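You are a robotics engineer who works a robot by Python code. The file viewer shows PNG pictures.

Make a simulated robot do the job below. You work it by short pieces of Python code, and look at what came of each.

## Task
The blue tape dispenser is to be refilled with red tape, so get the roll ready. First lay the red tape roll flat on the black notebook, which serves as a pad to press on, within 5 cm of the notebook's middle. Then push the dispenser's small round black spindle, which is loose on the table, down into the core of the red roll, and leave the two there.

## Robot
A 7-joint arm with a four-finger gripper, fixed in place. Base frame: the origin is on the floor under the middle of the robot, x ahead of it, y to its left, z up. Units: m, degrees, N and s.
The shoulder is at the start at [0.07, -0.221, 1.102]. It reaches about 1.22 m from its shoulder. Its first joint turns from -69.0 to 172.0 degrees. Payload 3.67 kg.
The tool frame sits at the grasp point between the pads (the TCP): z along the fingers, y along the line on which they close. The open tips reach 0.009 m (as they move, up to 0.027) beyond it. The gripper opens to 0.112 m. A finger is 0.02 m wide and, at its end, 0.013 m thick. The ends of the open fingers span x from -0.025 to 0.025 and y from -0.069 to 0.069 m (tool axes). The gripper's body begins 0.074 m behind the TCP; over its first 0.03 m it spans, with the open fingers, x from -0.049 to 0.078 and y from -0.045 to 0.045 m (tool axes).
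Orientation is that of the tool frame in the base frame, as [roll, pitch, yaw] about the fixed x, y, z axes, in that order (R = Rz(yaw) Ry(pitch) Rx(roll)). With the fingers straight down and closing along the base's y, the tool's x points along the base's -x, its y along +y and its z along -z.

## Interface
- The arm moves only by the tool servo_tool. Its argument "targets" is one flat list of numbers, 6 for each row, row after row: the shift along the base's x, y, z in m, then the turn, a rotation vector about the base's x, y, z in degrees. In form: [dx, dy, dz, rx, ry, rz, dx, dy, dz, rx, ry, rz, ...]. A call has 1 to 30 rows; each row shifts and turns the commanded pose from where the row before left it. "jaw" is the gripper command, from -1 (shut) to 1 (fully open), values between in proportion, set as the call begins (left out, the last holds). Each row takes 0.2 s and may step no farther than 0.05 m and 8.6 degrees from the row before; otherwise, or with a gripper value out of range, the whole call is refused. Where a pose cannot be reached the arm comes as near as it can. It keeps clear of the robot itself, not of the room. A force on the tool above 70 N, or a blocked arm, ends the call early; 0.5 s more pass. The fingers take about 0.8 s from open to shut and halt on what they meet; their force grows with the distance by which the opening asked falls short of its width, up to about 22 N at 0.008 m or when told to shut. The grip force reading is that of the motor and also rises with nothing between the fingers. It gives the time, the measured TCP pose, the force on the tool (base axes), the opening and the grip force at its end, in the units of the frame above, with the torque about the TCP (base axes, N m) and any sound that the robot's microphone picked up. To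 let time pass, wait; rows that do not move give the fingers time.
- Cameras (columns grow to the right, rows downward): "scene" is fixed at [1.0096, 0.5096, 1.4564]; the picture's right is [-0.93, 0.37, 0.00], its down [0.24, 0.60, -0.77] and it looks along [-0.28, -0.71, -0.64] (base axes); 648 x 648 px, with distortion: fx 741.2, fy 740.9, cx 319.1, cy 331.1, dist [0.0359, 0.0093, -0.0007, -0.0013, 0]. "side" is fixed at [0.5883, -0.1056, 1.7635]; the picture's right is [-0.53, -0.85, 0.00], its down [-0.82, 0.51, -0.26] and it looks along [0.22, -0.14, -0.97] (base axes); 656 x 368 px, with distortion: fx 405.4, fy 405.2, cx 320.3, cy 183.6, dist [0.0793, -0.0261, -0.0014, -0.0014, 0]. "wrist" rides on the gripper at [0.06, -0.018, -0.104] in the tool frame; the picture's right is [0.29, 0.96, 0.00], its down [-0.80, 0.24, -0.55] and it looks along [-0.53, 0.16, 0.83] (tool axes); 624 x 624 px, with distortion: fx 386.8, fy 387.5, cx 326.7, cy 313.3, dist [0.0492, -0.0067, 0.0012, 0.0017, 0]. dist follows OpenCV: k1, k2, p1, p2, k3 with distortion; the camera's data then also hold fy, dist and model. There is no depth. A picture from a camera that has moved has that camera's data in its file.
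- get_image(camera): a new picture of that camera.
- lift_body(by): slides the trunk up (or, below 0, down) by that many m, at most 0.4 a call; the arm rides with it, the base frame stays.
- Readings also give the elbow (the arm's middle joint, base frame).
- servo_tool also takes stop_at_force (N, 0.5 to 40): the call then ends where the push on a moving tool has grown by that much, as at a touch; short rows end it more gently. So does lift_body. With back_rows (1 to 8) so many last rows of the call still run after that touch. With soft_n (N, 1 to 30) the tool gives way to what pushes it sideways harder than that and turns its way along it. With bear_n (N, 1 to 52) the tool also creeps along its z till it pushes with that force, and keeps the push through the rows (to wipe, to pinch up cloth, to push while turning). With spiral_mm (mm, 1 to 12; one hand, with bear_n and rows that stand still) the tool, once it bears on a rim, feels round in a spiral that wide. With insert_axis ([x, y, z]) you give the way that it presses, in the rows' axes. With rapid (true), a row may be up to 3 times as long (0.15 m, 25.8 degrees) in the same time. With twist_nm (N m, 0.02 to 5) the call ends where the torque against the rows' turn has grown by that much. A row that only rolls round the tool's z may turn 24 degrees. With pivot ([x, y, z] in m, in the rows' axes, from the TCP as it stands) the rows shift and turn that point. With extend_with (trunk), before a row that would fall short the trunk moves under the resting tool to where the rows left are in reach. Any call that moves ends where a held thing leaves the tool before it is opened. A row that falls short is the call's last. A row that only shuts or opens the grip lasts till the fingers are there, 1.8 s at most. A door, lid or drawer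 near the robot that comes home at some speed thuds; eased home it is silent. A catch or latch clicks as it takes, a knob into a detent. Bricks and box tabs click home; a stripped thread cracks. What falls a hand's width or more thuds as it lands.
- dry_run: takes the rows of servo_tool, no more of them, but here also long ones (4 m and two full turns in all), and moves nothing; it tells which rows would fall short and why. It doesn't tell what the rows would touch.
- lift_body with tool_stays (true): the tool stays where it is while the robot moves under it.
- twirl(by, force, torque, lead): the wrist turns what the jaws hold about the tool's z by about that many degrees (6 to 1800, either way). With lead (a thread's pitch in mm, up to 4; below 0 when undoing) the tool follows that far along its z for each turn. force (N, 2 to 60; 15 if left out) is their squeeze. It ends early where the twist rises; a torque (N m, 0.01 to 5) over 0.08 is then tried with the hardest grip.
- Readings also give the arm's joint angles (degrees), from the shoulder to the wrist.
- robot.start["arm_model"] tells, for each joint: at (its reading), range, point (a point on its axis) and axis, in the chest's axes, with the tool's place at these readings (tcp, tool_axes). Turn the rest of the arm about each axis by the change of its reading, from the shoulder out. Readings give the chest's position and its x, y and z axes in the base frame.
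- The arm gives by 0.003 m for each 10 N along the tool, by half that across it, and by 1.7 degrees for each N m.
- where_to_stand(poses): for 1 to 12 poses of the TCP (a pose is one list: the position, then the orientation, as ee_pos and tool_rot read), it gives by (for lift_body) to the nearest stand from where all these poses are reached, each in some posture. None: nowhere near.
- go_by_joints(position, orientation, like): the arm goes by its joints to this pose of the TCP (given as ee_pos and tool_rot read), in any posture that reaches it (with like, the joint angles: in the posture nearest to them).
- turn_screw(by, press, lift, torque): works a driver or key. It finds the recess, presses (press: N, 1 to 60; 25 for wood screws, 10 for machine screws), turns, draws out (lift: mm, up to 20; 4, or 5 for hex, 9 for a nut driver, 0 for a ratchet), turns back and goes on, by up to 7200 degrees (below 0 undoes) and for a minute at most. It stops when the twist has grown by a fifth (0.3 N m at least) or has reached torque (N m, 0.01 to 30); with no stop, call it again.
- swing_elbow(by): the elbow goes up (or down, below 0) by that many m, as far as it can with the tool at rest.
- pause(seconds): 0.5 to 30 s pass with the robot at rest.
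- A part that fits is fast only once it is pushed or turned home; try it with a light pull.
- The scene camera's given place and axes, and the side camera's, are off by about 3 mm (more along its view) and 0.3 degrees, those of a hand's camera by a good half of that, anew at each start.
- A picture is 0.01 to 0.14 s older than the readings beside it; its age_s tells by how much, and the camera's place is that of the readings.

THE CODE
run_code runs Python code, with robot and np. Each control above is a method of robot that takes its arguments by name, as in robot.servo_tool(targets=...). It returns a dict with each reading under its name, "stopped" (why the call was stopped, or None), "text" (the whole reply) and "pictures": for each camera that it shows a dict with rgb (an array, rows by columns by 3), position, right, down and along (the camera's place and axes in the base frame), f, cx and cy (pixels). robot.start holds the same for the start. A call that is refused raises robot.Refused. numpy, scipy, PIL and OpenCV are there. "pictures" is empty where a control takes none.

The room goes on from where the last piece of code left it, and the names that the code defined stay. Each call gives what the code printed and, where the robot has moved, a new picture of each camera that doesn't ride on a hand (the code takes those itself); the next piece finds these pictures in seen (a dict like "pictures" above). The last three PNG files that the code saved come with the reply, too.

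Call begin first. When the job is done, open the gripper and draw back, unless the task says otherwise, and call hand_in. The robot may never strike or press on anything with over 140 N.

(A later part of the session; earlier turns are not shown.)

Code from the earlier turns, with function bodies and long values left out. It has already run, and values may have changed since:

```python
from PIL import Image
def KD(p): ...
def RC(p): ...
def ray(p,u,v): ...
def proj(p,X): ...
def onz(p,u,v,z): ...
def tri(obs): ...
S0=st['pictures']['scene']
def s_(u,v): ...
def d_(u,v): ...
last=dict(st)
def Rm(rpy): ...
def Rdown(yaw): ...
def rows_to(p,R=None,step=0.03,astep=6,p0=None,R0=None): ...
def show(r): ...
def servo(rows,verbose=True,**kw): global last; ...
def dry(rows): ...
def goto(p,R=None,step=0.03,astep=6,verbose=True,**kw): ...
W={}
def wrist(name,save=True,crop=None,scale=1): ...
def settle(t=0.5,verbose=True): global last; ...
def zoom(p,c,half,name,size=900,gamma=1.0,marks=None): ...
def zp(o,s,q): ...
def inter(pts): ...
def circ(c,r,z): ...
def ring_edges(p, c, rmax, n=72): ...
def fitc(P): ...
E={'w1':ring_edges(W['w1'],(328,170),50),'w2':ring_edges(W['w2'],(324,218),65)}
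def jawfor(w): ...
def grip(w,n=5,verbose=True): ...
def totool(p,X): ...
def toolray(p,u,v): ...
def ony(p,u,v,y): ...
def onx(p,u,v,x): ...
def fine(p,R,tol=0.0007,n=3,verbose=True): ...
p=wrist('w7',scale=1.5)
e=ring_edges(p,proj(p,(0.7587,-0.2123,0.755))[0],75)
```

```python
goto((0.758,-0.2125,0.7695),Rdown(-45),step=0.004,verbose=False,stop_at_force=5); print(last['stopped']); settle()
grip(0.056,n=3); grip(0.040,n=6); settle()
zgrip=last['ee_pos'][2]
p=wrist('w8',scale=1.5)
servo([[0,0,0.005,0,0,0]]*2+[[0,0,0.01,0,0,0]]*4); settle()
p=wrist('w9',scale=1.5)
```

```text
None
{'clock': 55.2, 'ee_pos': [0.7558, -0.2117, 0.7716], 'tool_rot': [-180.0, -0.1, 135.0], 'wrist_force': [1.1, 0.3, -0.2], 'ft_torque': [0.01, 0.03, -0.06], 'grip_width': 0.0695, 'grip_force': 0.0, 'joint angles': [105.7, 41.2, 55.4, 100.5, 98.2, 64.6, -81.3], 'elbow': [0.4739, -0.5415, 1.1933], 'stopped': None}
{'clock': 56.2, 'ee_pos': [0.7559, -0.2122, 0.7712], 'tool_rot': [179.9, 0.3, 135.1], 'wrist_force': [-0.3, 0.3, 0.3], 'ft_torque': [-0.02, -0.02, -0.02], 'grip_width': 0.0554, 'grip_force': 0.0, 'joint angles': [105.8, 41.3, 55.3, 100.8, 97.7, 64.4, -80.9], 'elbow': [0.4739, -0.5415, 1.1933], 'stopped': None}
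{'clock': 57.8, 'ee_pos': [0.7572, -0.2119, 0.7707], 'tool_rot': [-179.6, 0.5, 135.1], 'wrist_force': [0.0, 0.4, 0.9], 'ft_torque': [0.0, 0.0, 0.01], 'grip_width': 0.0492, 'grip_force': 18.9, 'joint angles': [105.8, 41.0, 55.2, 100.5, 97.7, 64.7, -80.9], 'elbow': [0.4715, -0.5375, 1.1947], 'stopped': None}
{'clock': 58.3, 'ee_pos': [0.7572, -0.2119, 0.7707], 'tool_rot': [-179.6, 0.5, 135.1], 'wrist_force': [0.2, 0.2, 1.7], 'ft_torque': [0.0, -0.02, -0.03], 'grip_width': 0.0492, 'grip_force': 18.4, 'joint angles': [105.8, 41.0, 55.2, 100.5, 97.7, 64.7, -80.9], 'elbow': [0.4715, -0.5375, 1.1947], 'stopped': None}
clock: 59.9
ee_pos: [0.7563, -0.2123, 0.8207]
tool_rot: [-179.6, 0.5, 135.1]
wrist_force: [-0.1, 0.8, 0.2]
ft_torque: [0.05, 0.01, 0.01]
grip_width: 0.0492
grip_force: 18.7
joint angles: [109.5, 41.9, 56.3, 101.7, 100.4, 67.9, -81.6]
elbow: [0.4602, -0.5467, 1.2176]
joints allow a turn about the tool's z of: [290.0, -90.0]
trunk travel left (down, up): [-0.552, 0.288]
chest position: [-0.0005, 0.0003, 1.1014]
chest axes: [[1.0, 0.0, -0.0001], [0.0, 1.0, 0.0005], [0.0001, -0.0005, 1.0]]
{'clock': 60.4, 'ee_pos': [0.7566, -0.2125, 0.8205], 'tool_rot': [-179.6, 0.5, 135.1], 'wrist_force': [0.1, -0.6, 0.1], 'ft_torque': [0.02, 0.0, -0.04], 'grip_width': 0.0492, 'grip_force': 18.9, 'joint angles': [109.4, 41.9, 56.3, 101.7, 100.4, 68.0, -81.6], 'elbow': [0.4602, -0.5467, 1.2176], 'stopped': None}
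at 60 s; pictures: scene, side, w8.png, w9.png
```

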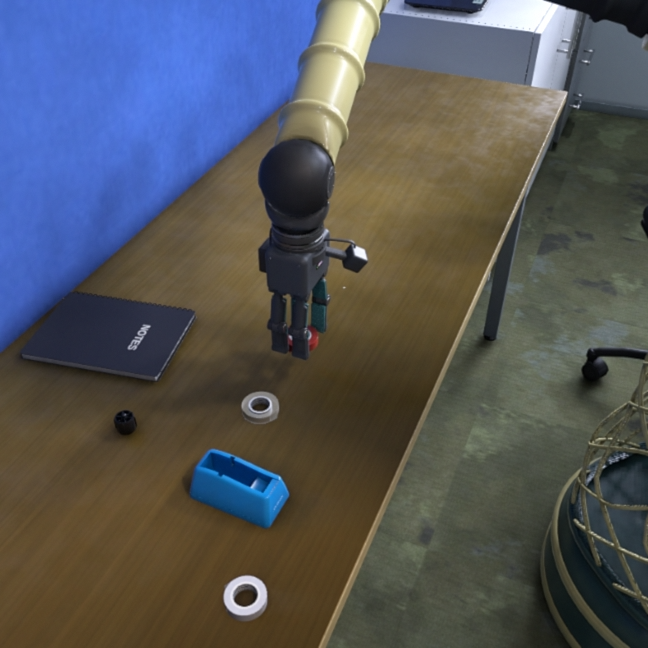

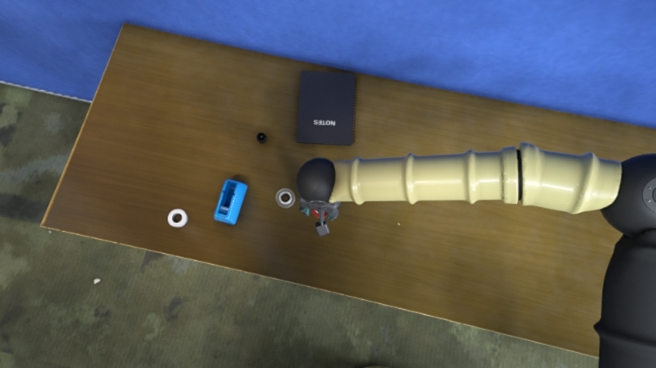

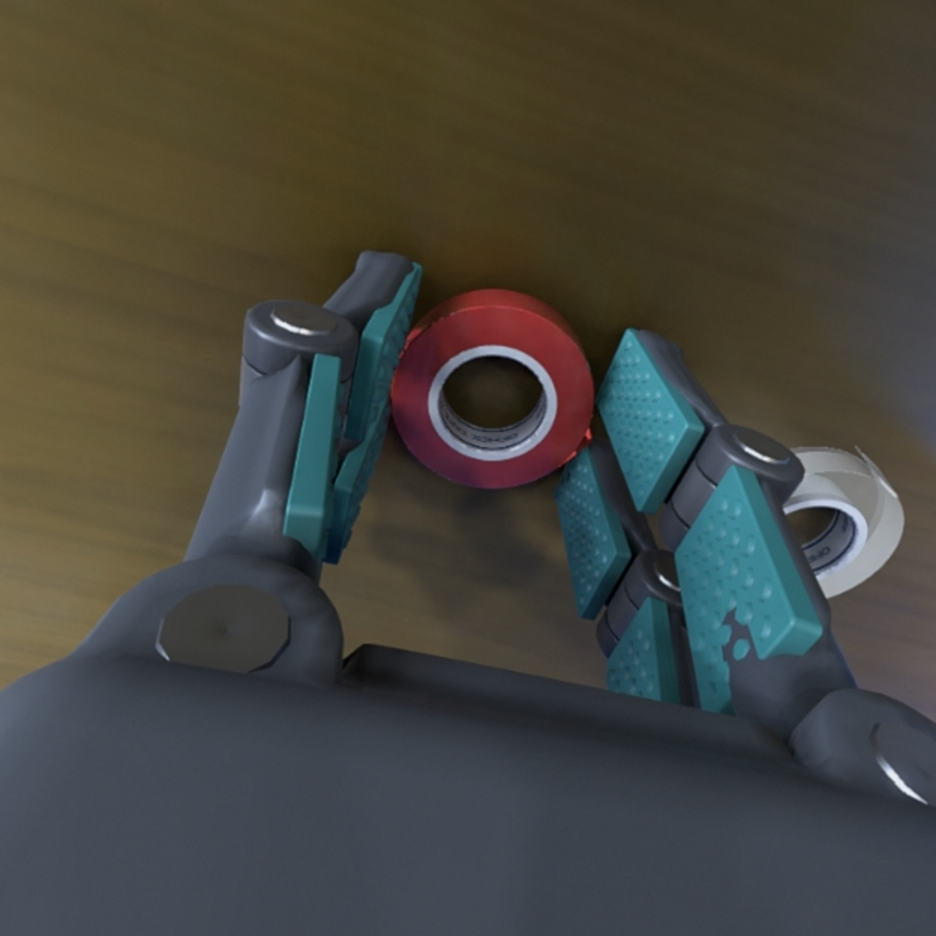

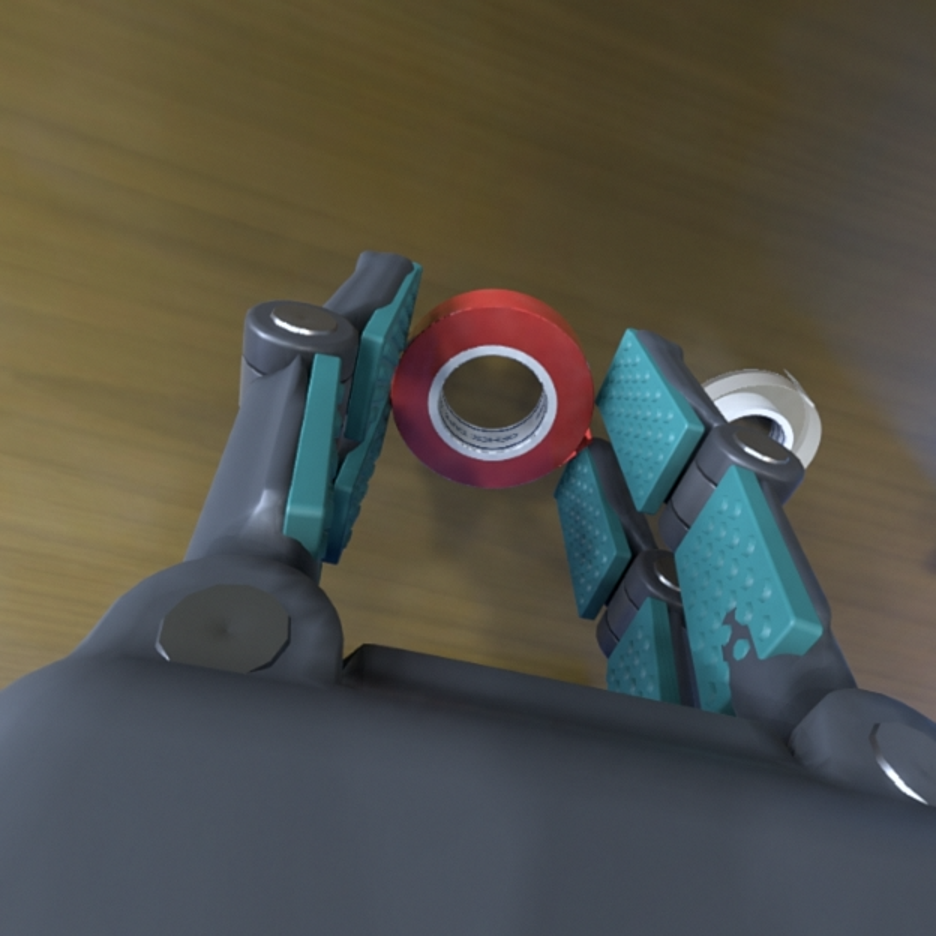

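```python
nbS=np.array([onz(*s_(*pts_[0]),0.755) for pts_ in [((66,252),),((468,322),),((585,125),),((218,68),)]])
nbD=np.array([onz(*d_(*q),0.755) for q in [(757,105),(733,461),(1018,476),(1026,115)]])
print(nbS,nbS.mean(0),nbD,nbD.mean(0))
print('wrist corners',onz(W['w1'],*zp((0,0),2,(457,720)),0.753),onz(W['w1'],*zp((0,0),2,(754,745)),0.753),onz(W['w3'],*zp((0,0),2,(379,377)),0.753))
goto((0.7566,-0.2125,0.84),Rdown(-45),step=0.02,verbose=False)
goto((0.983,-0.372,0.84),Rdown(-45),step=0.02,verbose=False); settle()
wrist('w10',scale=1.5);
```

```text
[[ 1.111  -0.3753  0.755 ]
 [ 0.9464 -0.2587  0.755 ]
 [ 0.8612 -0.3803  0.755 ]
 [ 1.0263 -0.4964  0.755 ]] [ 0.9862 -0.3777  0.755 ] [[ 1.1192 -0.3758  0.755 ]
 [ 0.9479 -0.256   0.755 ]
 [ 0.8608 -0.3791  0.755 ]
 [ 1.0351 -0.4984  0.755 ]] [ 0.9907 -0.3773  0.755 ]
wrist corners [ 0.8666 -0.377   0.753 ] [ 0.9477 -0.2596  0.753 ] [ 0.9527 -0.2572  0.753 ]
{'clock': 65.1, 'ee_pos': [0.9851, -0.3715, 0.8422], 'tool_rot': [179.9, -0.1, 135.1], 'wrist_force': [0.3, 0.4, -0.4], 'ft_torque': [0.02, 0.0, -0.01], 'grip_width': 0.0393, 'grip_force': 0.2, 'joint angles': [99.7, 32.2, 61.3, 53.2, 111.2, 76.6, -118.7], 'elbow': [0.5243, -0.4719, 1.1608], 'stopped': None}
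at 65 s; pictures: scene, side, w10.png
```

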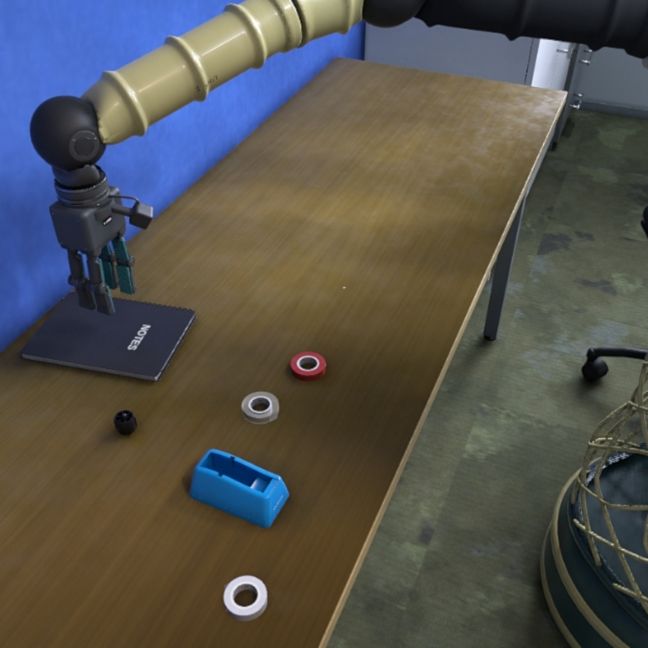

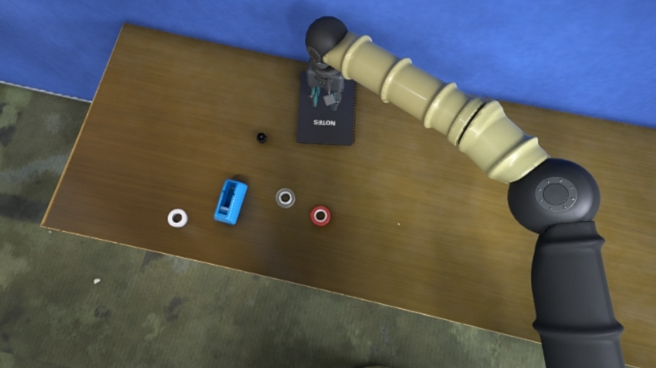

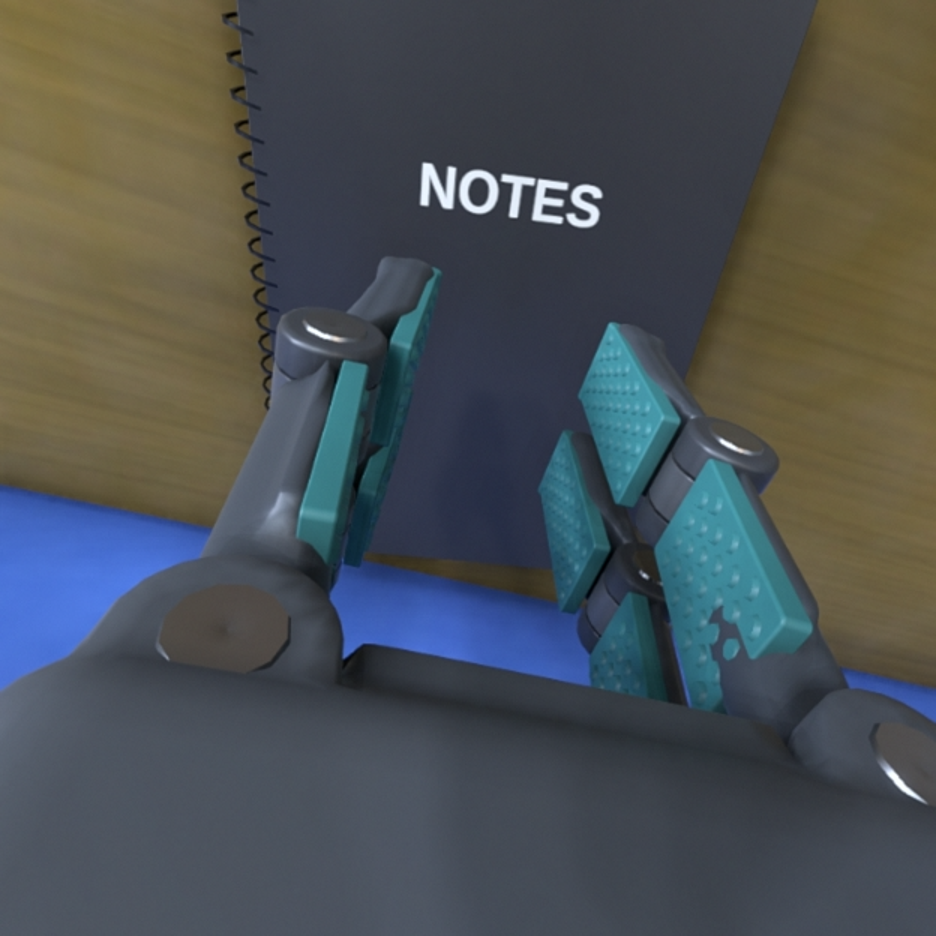

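```python
print(last['text'])
for k in ['w8','w9']:
    p=W[k]
    e=ring_edges(p,(328,268),80)
    for zt in [0.012,0.016,0.02]:
        def pl(q):
            o,d=toolray(p,*q); return o+d*(zt-o[2])/d[2]
        print(k,zt,[fitc(np.array([pl(q) for q in ee]))[0] for ee in e])
a=zoom(W['w8'],(330,262),100,None,size=900,gamma=.7);b=zoom(W['w9'],(330,262),100,None,size=900,gamma=.7)
Image.fromarray(np.hstack([a,b])).save('z1.png')
print(tri([(seen['scene'],308.5,363),(seen['side'],320,215)]))
```

```text
clock: 65.1
ee_pos: [0.9851, -0.3715, 0.8422]
tool_rot: [179.9, -0.1, 135.1]
wrist_force: [0.3, 0.4, -0.4]
mean force: [0.67, 0.12, -0.06]
ft_torque: [0.02, 0.0, -0.01]
grip_width: 0.0393
grip_force: 0.2
joint angles: [99.7, 32.2, 61.3, 53.2, 111.2, 76.6, -118.7]
elbow: [0.5243, -0.4719, 1.1608]
trunk travel left (down, up): [-0.55, 0.29]
chest position: [-0.0003, 0.0001, 1.1014]
chest axes: [[1.0, 0.0, -0.0003], [0.0, 1.0, 0.0006], [0.0003, -0.0006, 1.0]]
w8 0.012 [array([ 0.0026, -0.0007,  0.012 ]), array([ 0.0023, -0.0007,  0.0143]), array([ 0.0033, -0.0006,  0.0228])]
w8 0.016 [array([ 0.0006, -0.0001,  0.0124]), array([ 0.0003, -0.    ,  0.0148]), array([0.0014, 0.    , 0.0236])]
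w8 0.02 [array([-0.0014,  0.0005,  0.0128]), array([-0.0016,  0.0006,  0.0153]), array([-0.0006,  0.0007,  0.0244])]
w9 0.012 [array([ 0.0023, -0.0002,  0.012 ]), array([ 0.002 , -0.0001,  0.0143]), array([0.0032, 0.0001, 0.023 ])]
w9 0.016 [array([0.0003, 0.0004, 0.0124]), array([0.    , 0.0005, 0.0148]), array([0.0013, 0.0007, 0.0237])]
w9 0.02 [array([-0.0016,  0.001 ,  0.0128]), array([-0.002 ,  0.0011,  0.0153]), array([-0.0006,  0.0014,  0.0245])]
(array([ 0.7456, -0.2035,  0.7609]), [0.0017, 0.0017])
at 65 s; pictures: z1.png
```

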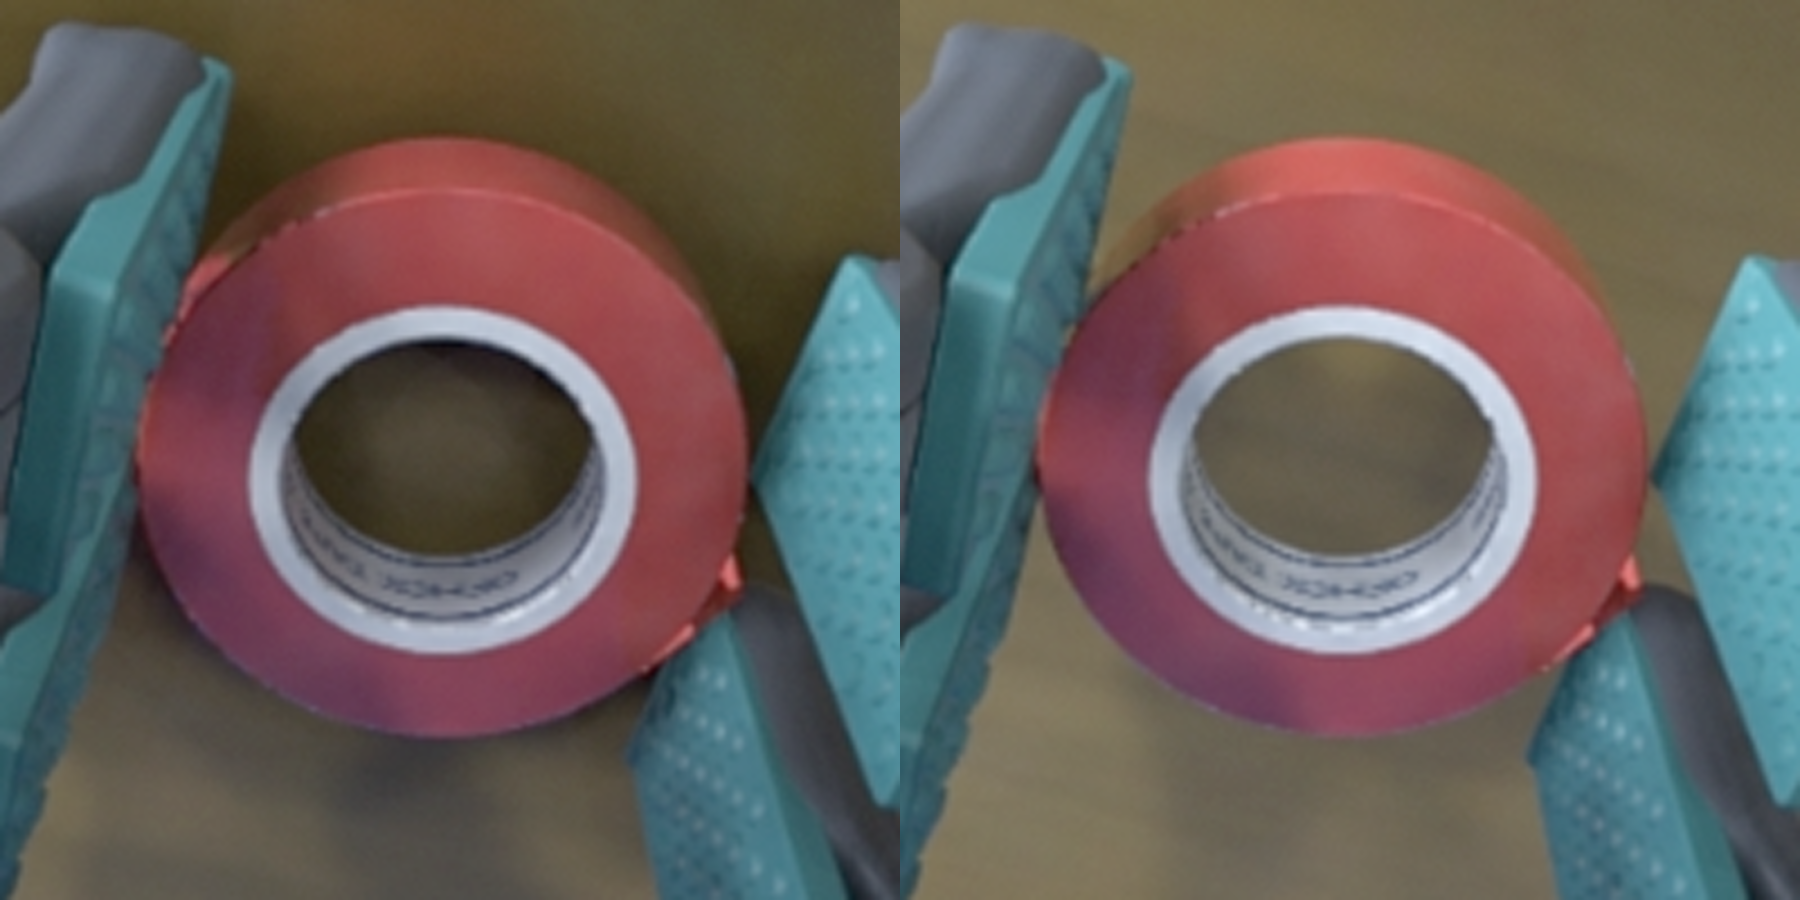

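```python
LOG=[]
def servo(rows,verbose=True,**kw):
    global last
    r=robot.servo_tool(targets=[float(x) for row in rows for x in row],**kw)
    last=r; LOG.append(r['text'])
    known=('clock','ee_pos','tool_rot','wrist_force','mean force','ft_torque','grip_','joint','elbow','trunk travel','chest')
    extra=[l for l in r['text'].split('\n') if not l.startswith(known)]
    if verbose: print(r['text'])
    elif extra: print('!!',r.get('clock'),extra)
    return r
grip(0.07,verbose=False)
goto((0.748,-0.206,0.84),Rdown(-45),verbose=False); settle(0.5,False)
goto((0.748,-0.206,0.80),Rdown(-45),step=0.015,verbose=False); settle()
p=wrist('w11',scale=1.5)
c0=proj(p,(0.748,-0.205,0.755))[0]
e=ring_edges(p,c0,75)
for z in [0.753,0.755,0.757]:
    cs=[fitc(np.array([onz(p,*q,z) for q in ee]))[0] for ee in e]
    print(z,cs,totool(p,[*cs[1][:2],z]))
zoom(p,c0,75,'z1',gamma=.8);
```

```text
{'clock': 71.1, 'ee_pos': [0.7469, -0.2055, 0.8015], 'tool_rot': [-179.7, 0.1, 134.5], 'wrist_force': [-0.4, 0.5, 0.4], 'ft_torque': [0.01, 0.0, -0.05], 'grip_width': 0.0697, 'grip_force': 0.1, 'joint angles': [108.7, 41.4, 55.1, 102.7, 99.6, 66.1, -79.7], 'elbow': [0.4677, -0.5444, 1.2143], 'stopped': None}
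0.753 [array([ 0.7489, -0.2066,  0.0126]), array([ 0.7491, -0.2066,  0.0151]), array([ 0.7483, -0.2062,  0.0244])] [-0.0023  0.001   0.0485]
0.755 [array([ 0.7481, -0.2062,  0.0124]), array([ 0.7483, -0.2062,  0.0149]), array([ 0.7475, -0.2058,  0.0241])] [-0.0014  0.0008  0.0465]
0.757 [array([ 0.7474, -0.2058,  0.0122]), array([ 0.7476, -0.2058,  0.0147]), array([ 0.7468, -0.2054,  0.0237])] [-0.0006  0.0005  0.0445]
z1 origin 255 164 scale 6.0
at 71 s; pictures: scene, side, w11.png, z1.png
```

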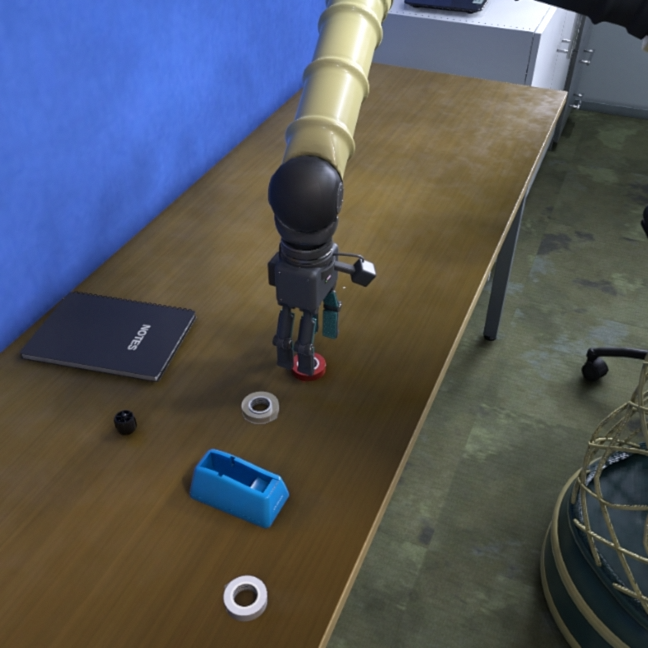

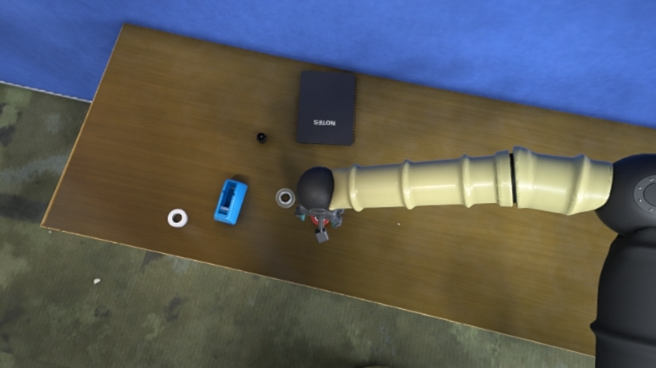

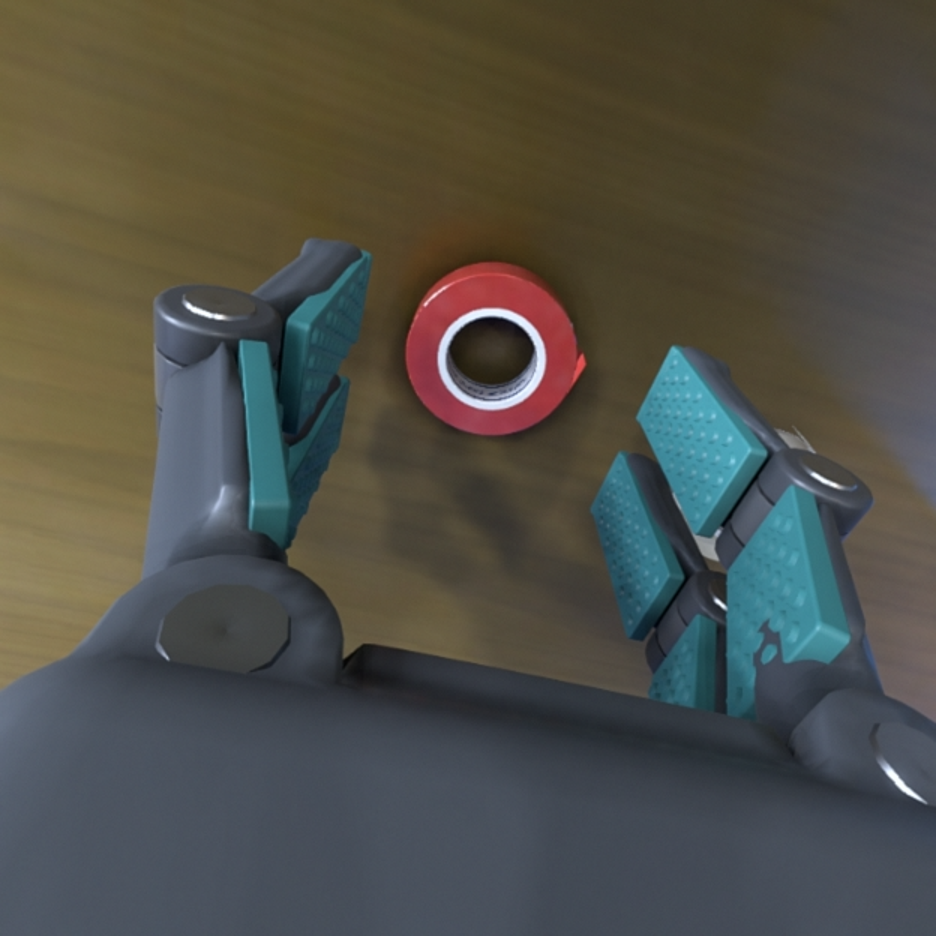

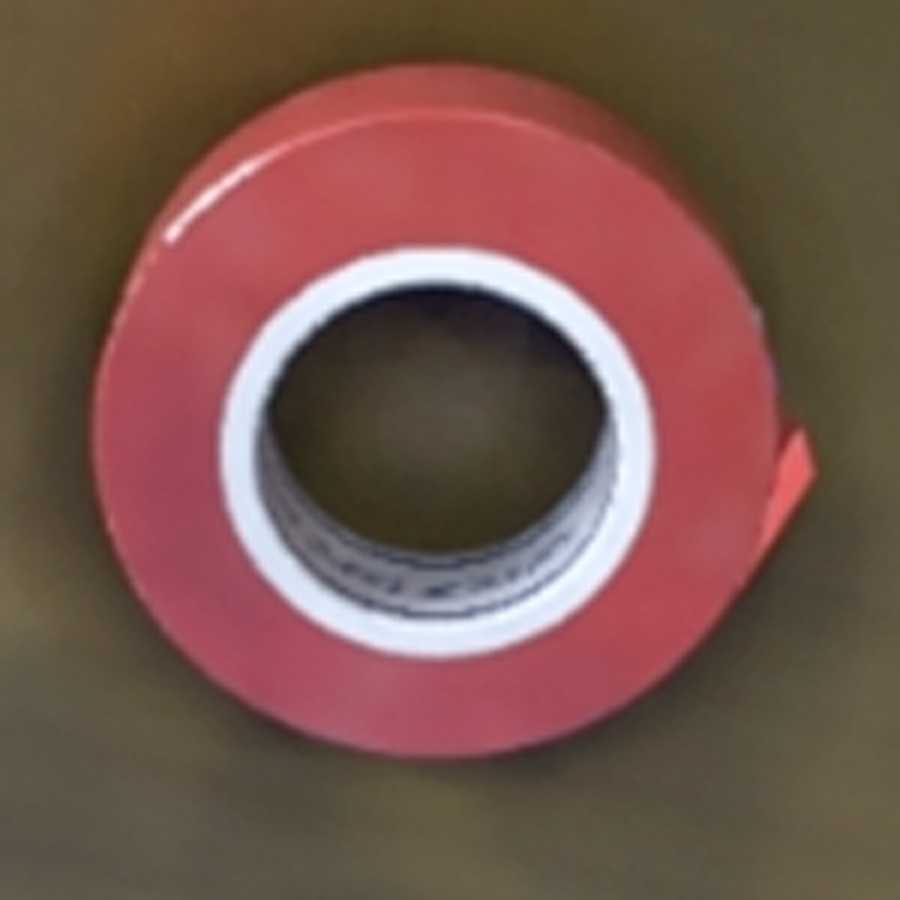

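```python
p=W['w11']; c=np.array([0.7487,-0.2064])
for q in [(815,472),(800,428),(750,570)]:
    t=onz(p,*zp((255,164),6,q),0.754)[:2]-c; print(np.degrees(np.arctan2(t[1],t[0])),np.linalg.norm(t))
goto((0.748,-0.206,0.81),Rdown(-45),verbose=False)
goto((0.748,-0.206,0.81),Rdown(-130),verbose=False); settle(0.5,False)
goto((0.748,-0.206,0.79),Rdown(-130),step=0.01,verbose=False); settle(0.5,False)
fine((0.748,-0.206,0.79),Rdown(-130))
def rollpos(name,guess,zs=(0.753,0.755,0.757),rmax=75,scale=1.5,save=True):
    p=wrist(name,scale=scale,save=save)
    c0=proj(p,guess)[0]
    e=ring_edges(p,c0,rmax); out=[]
    for z in zs:
        cs=[fitc(np.array([onz(p,*q,z) for q in ee]))[0] for ee in e]
        print(z,cs,totool(p,[*cs[1][:2],z])); out.append(cs)
    E[name]=e
    return out
rollpos('w12',(0.748,-0.206,0.755));
```

```text
59.67407236316592 0.02624235263658706
66.97229991089056 0.02502871188982495
41.16214120652792 0.0237682975072549
{'clock': 79.6, 'ee_pos': [0.7483, -0.2055, 0.7892], 'tool_rot': [-179.7, 0.2, 49.9], 'wrist_force': [0.0, -0.5, 0.2], 'ft_torque': [0.0, 0.05, 0.02], 'grip_width': 0.0697, 'grip_force': 0.0, 'joint angles': [111.3, 39.2, 49.9, 102.3, 102.4, 61.9, 4.0], 'elbow': [0.4723, -0.5283, 1.2303], 'stopped': None}
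0.753 [array([ 0.7481, -0.2098,  0.0128]), array([ 0.7482, -0.2098,  0.0153]), array([ 0.7482, -0.2096,  0.0241])] [-0.0032  0.0029  0.0362]
0.755 [array([ 0.7485, -0.2089,  0.0126]), array([ 0.7486, -0.209 ,  0.015 ]), array([ 0.7485, -0.2087,  0.0238])] [-0.0024  0.0026  0.0342]
0.757 [array([ 0.7488, -0.208 ,  0.0124]), array([ 0.7489, -0.2081,  0.0148]), array([ 0.7489, -0.2079,  0.0234])] [-0.0015  0.0023  0.0322]
at 80 s; pictures: scene, side, w12.png
```

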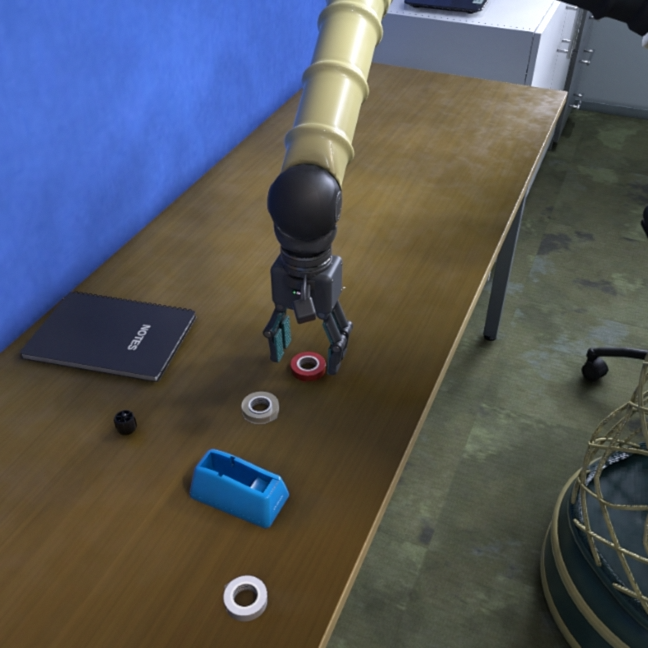

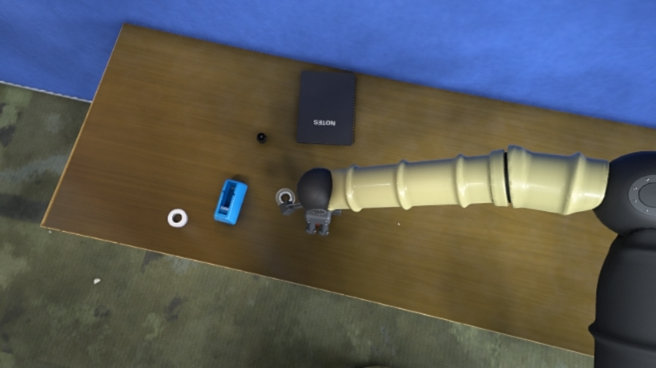

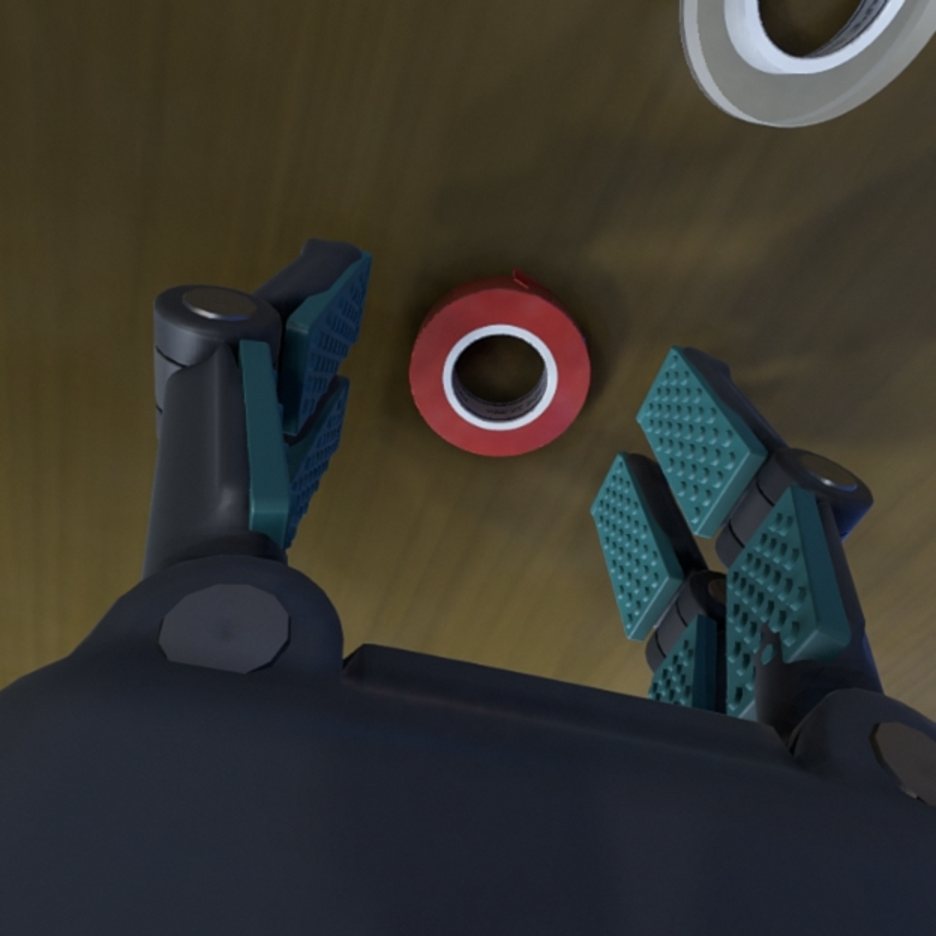

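```python
R130=Rdown(-130)
grip(0.058,n=3,verbose=False)
fine((0.7478,-0.2077,0.785),R130)
r=servo([[0,0,-0.001,0,0,0]]*24,stop_at_force=3.5); settle(0.5)
ztouch=last['ee_pos'][2]
rollpos('w13',(0.748,-0.207,0.755),rmax=80);
```

```text
{'clock': 83.2, 'ee_pos': [0.7473, -0.2077, 0.7838], 'tool_rot': [179.9, -0.1, 50.0], 'wrist_force': [0.6, -0.4, 0.6], 'ft_torque': [0.01, -0.05, 0.0], 'grip_width': 0.0574, 'grip_force': 0.1, 'joint angles': [111.1, 39.4, 49.5, 102.6, 101.6, 61.2, 4.4], 'elbow': [0.4665, -0.5308, 1.2332], 'stopped': None}
clock: 87.8
ee_pos: [0.7481, -0.208, 0.7659]
tool_rot: [-180.0, -0.1, 50.0]
wrist_force: [-0.1, 0.3, -0.1]
ft_torque: [0.05, 0.05, -0.02]
grip_width: 0.0574
grip_force: 0.5
joint angles: [109.8, 39.1, 49.0, 102.0, 100.8, 59.9, 4.6]
elbow: [0.478, -0.5295, 1.2247]
joints allow a turn about the tool's z of: [200.0, -170.0]
trunk travel left (down, up): [-0.55, 0.29]
chest position: [-0.0003, -0.0003, 1.1009]
chest axes: [[1.0, 0.0, -0.0002], [0.0, 1.0, 0.0004], [0.0002, -0.0004, 1.0]]
stopped in row 20: the force on the tool changed by as much as was asked; the commanded pose now lies on the row's line, as far along as the tool got
{'clock': 88.3, 'ee_pos': [0.7461, -0.2068, 0.7657], 'tool_rot': [-180.0, -0.1, 49.9], 'wrist_force': [0.8, 0.7, 0.7], 'ft_torque': [0.03, 0.01, -0.02], 'grip_width': 0.0574, 'grip_force': 0.1, 'joint angles': [109.9, 39.1, 49.0, 102.2, 100.7, 59.9, 4.7], 'elbow': [0.478, -0.5295, 1.2247], 'stopped': None}
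0.753 [array([ 0.7489, -0.2082,  0.0127]), array([ 0.7489, -0.2083,  0.015 ]), array([ 0.7491, -0.2082,  0.0237])] [0.0006 0.0031 0.0127]
0.755 [array([ 0.7493, -0.2073,  0.0125]), array([ 0.7493, -0.2074,  0.0148]), array([ 0.7495, -0.2072,  0.0233])] [0.0016 0.0028 0.0107]
0.757 [array([ 0.7497, -0.2063,  0.0122]), array([ 0.7497, -0.2064,  0.0145]), array([ 0.7498, -0.2062,  0.0229])] [0.0026 0.0025 0.0087]
at 88 s; pictures: scene, side, w13.png
```

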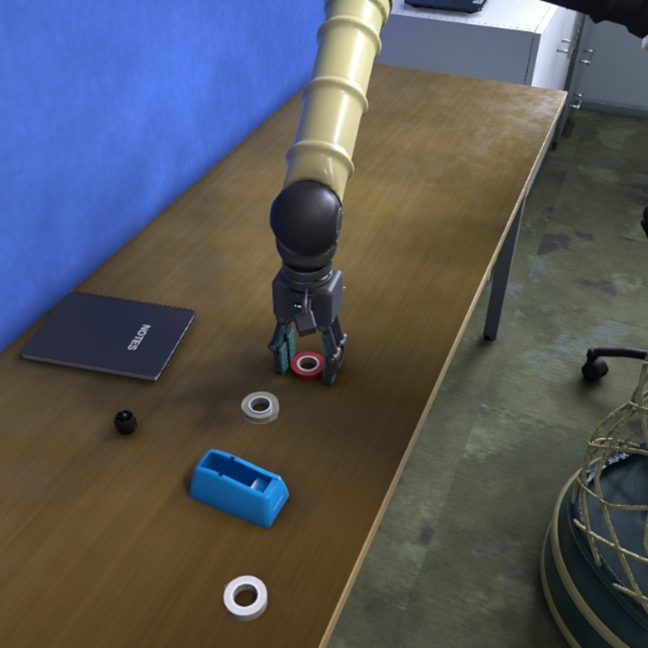

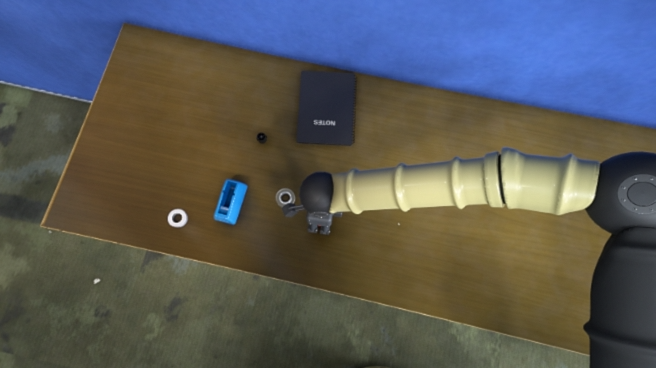

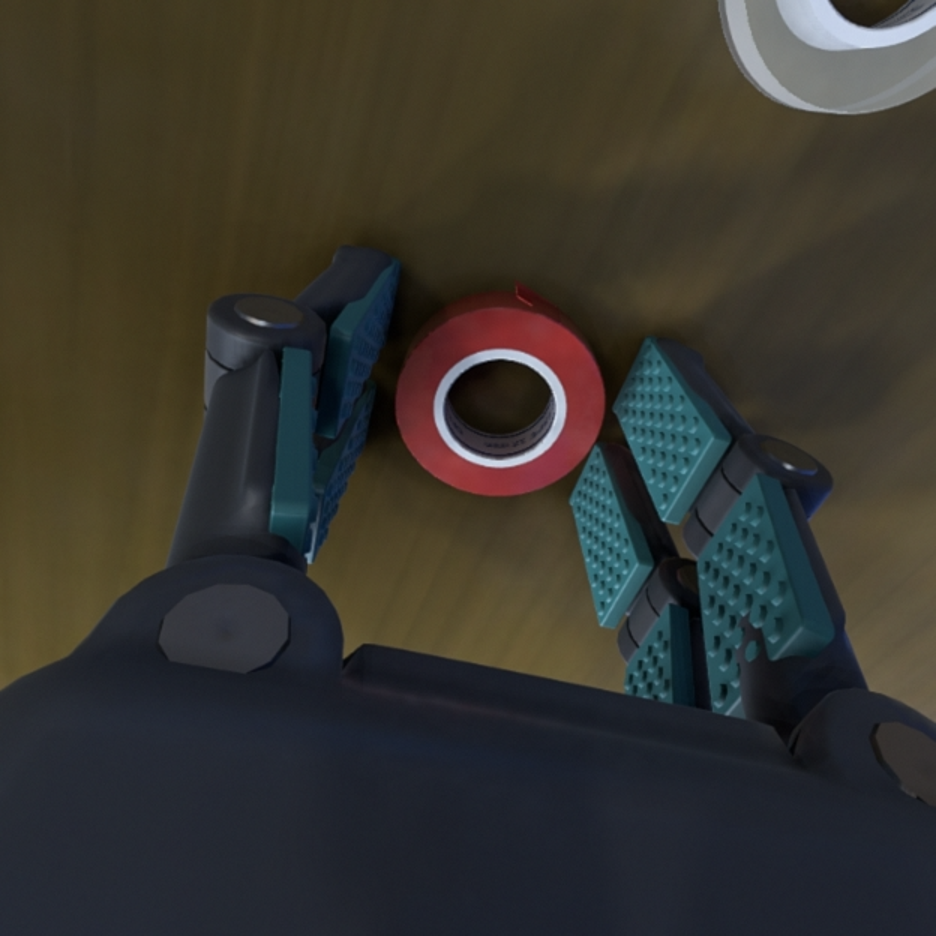

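```python
servo([[0.0011,-0.001,0.0015,0,0,0]]+[[0]*6]*2,verbose=False); settle()
grip(0.038,n=7); settle(1.0)
zgrip=last['ee_pos'][2]
p=wrist('w14',save=False)
servo([[0,0,0.003,0,0,0]]*4,verbose=False); settle(4.0)
p=wrist('w15',save=False)
a=zoom(W['w14'],(330,262),110,None,size=900,gamma=.7);b=zoom(W['w15'],(330,262),110,None,size=900,gamma=.7)
Image.fromarray(np.hstack([a,b])).save('z1.png')
```

```text
{'clock': 89.5, 'ee_pos': [0.7478, -0.2091, 0.7676], 'tool_rot': [179.9, -0.1, 50.0], 'wrist_force': [0.0, 0.3, -0.6], 'ft_torque': [0.03, 0.0, -0.04], 'grip_width': 0.0574, 'grip_force': 0.1, 'joint angles': [110.0, 39.1, 49.0, 102.1, 100.8, 60.0, 4.5], 'elbow': [0.4737, -0.5285, 1.2203], 'stopped': None}
{'clock': 91.3, 'ee_pos': [0.749, -0.2076, 0.7663], 'tool_rot': [-180.0, -0.1, 50.0], 'wrist_force': [0.2, 0.0, 1.1], 'ft_torque': [0.01, 0.0, 0.02], 'grip_width': 0.0477, 'grip_force': 20.1, 'joint angles': [109.9, 39.0, 49.0, 101.9, 100.9, 60.0, 4.4], 'elbow': [0.4737, -0.5285, 1.2203], 'stopped': None}
{'clock': 92.3, 'ee_pos': [0.749, -0.2076, 0.7663], 'tool_rot': [-180.0, -0.1, 50.0], 'wrist_force': [0.5, 0.3, 0.5], 'ft_torque': [0.01, 0.0, -0.02], 'grip_width': 0.0477, 'grip_force': 19.6, 'joint angles': [109.9, 39.0, 49.0, 101.9, 100.9, 60.0, 4.4], 'elbow': [0.4737, -0.5285, 1.2203], 'stopped': None}
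{'clock': 97.6, 'ee_pos': [0.7466, -0.2097, 0.7788], 'tool_rot': [179.9, -0.1, 50.0], 'wrist_force': [-0.3, 0.5, -0.2], 'ft_torque': [-0.03, 0.02, 0.02], 'grip_width': 0.0477, 'grip_force': 19.7, 'joint angles': [110.8, 39.3, 49.3, 102.3, 101.4, 60.8, 4.3], 'elbow': [0.4731, -0.5291, 1.2284], 'stopped': None}
at 98 s; pictures: scene, side, z1.png
```

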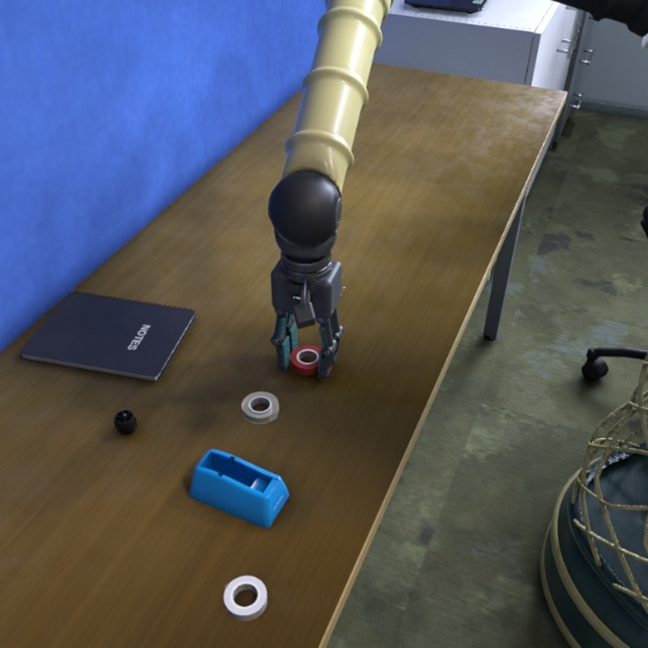

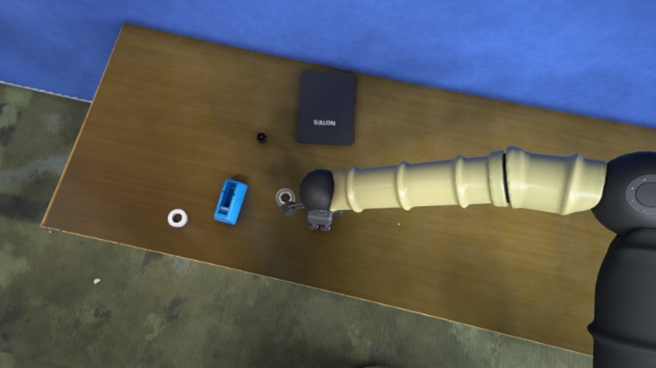

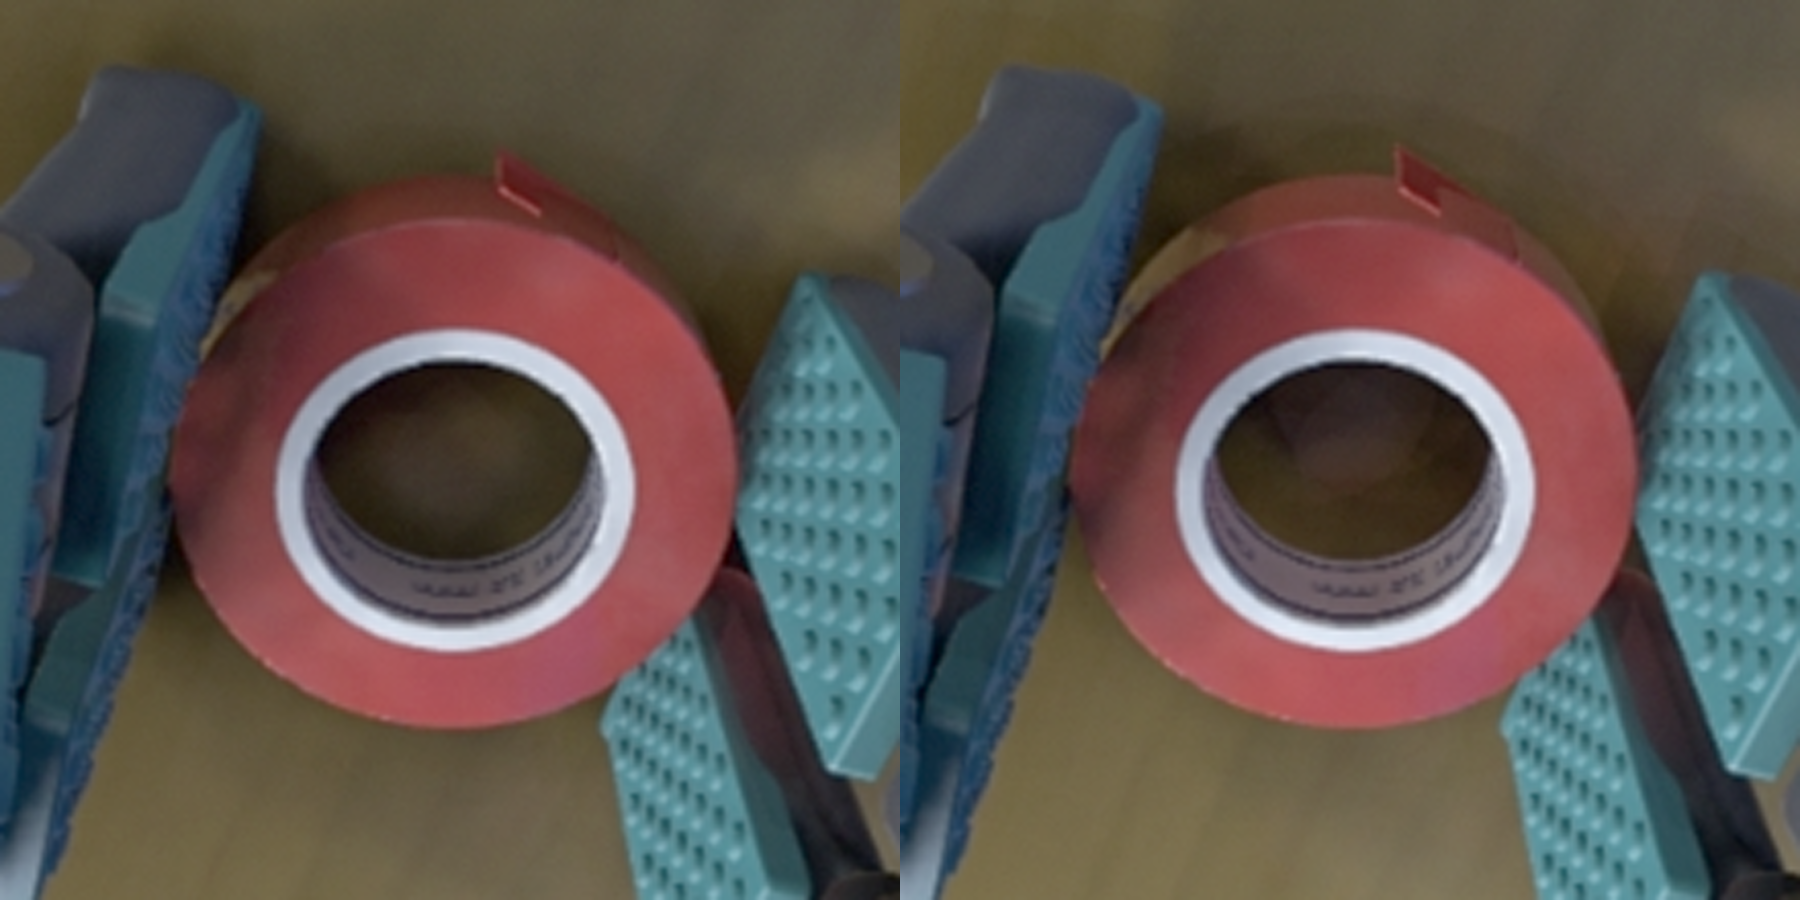

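```python
def smooth(p,R=None,vmax=0.012,verbose=False,**kw):
    p0=np.array(last['ee_pos']);d=np.array(p)-p0
    rv=np.zeros(3) if R is None else (R*Rm(last['tool_rot']).inv()).as_rotvec(degrees=True)
    n=int(min(30,max(3,np.ceil(1.57*max(np.linalg.norm(d)/vmax,np.linalg.norm(rv)/5)))))
    s=(1-np.cos(np.linspace(0,np.pi,n+1)))/2
    return servo([list(np.r_[d*k,rv*k]) for k in np.diff(s)],verbose=verbose,**kw)
for tgt in [(0.7466,-0.2097,0.797),(0.865,-0.292,0.797),(0.984,-0.374,0.797)]:
    r=smooth(tgt,R130,vmax=0.012); show(r)
    if r['stopped'] or r['grip_width']<0.046: break
settle()
wrist('w16',scale=1.5);
```

```text
{'clock': 98.6, 'ee_pos': [0.7494, -0.2091, 0.7965], 'tool_rot': [179.9, -0.1, 50.0], 'wrist_force': [-0.6, -0.3, -0.5], 'ft_torque': [0.03, 0.06, 0.02], 'grip_width': 0.0477, 'grip_force': 19.9, 'joint angles': [112.1, 39.6, 49.7, 102.5, 102.5, 62.0, 3.8], 'elbow': [0.4669, -0.5303, 1.2382], 'stopped': None}
{'clock': 102.5, 'ee_pos': [0.8627, -0.2913, 0.7968], 'tool_rot': [180.0, 0.4, 49.9], 'wrist_force': [-0.5, -0.1, -0.7], 'ft_torque': [0.03, 0.0, 0.03], 'grip_width': 0.0477, 'grip_force': 19.7, 'joint angles': [107.3, 38.0, 51.7, 82.4, 108.5, 66.0, -14.2], 'elbow': [0.4853, -0.5193, 1.2073], 'stopped': None}
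{'clock': 106.9, 'ee_pos': [0.982, -0.3744, 0.7965], 'tool_rot': [179.8, -0.1, 49.9], 'wrist_force': [0.1, -0.4, -0.2], 'ft_torque': [0.02, -0.03, -0.01], 'grip_width': 0.0477, 'grip_force': 20.0, 'joint angles': [98.7, 31.1, 56.1, 52.6, 114.7, 71.9, -34.7], 'elbow': [0.5316, -0.4651, 1.1509], 'stopped': None}
{'clock': 107.4, 'ee_pos': [0.982, -0.3742, 0.7963], 'tool_rot': [179.8, -0.1, 49.9], 'wrist_force': [-0.5, -0.4, -0.6], 'ft_torque': [0.04, 0.0, 0.01], 'grip_width': 0.0477, 'grip_force': 19.9, 'joint angles': [98.7, 31.1, 56.1, 52.6, 114.7, 71.9, -34.6], 'elbow': [0.5316, -0.4651, 1.1509], 'stopped': None}
at 107 s; pictures: scene, side, w16.png
```

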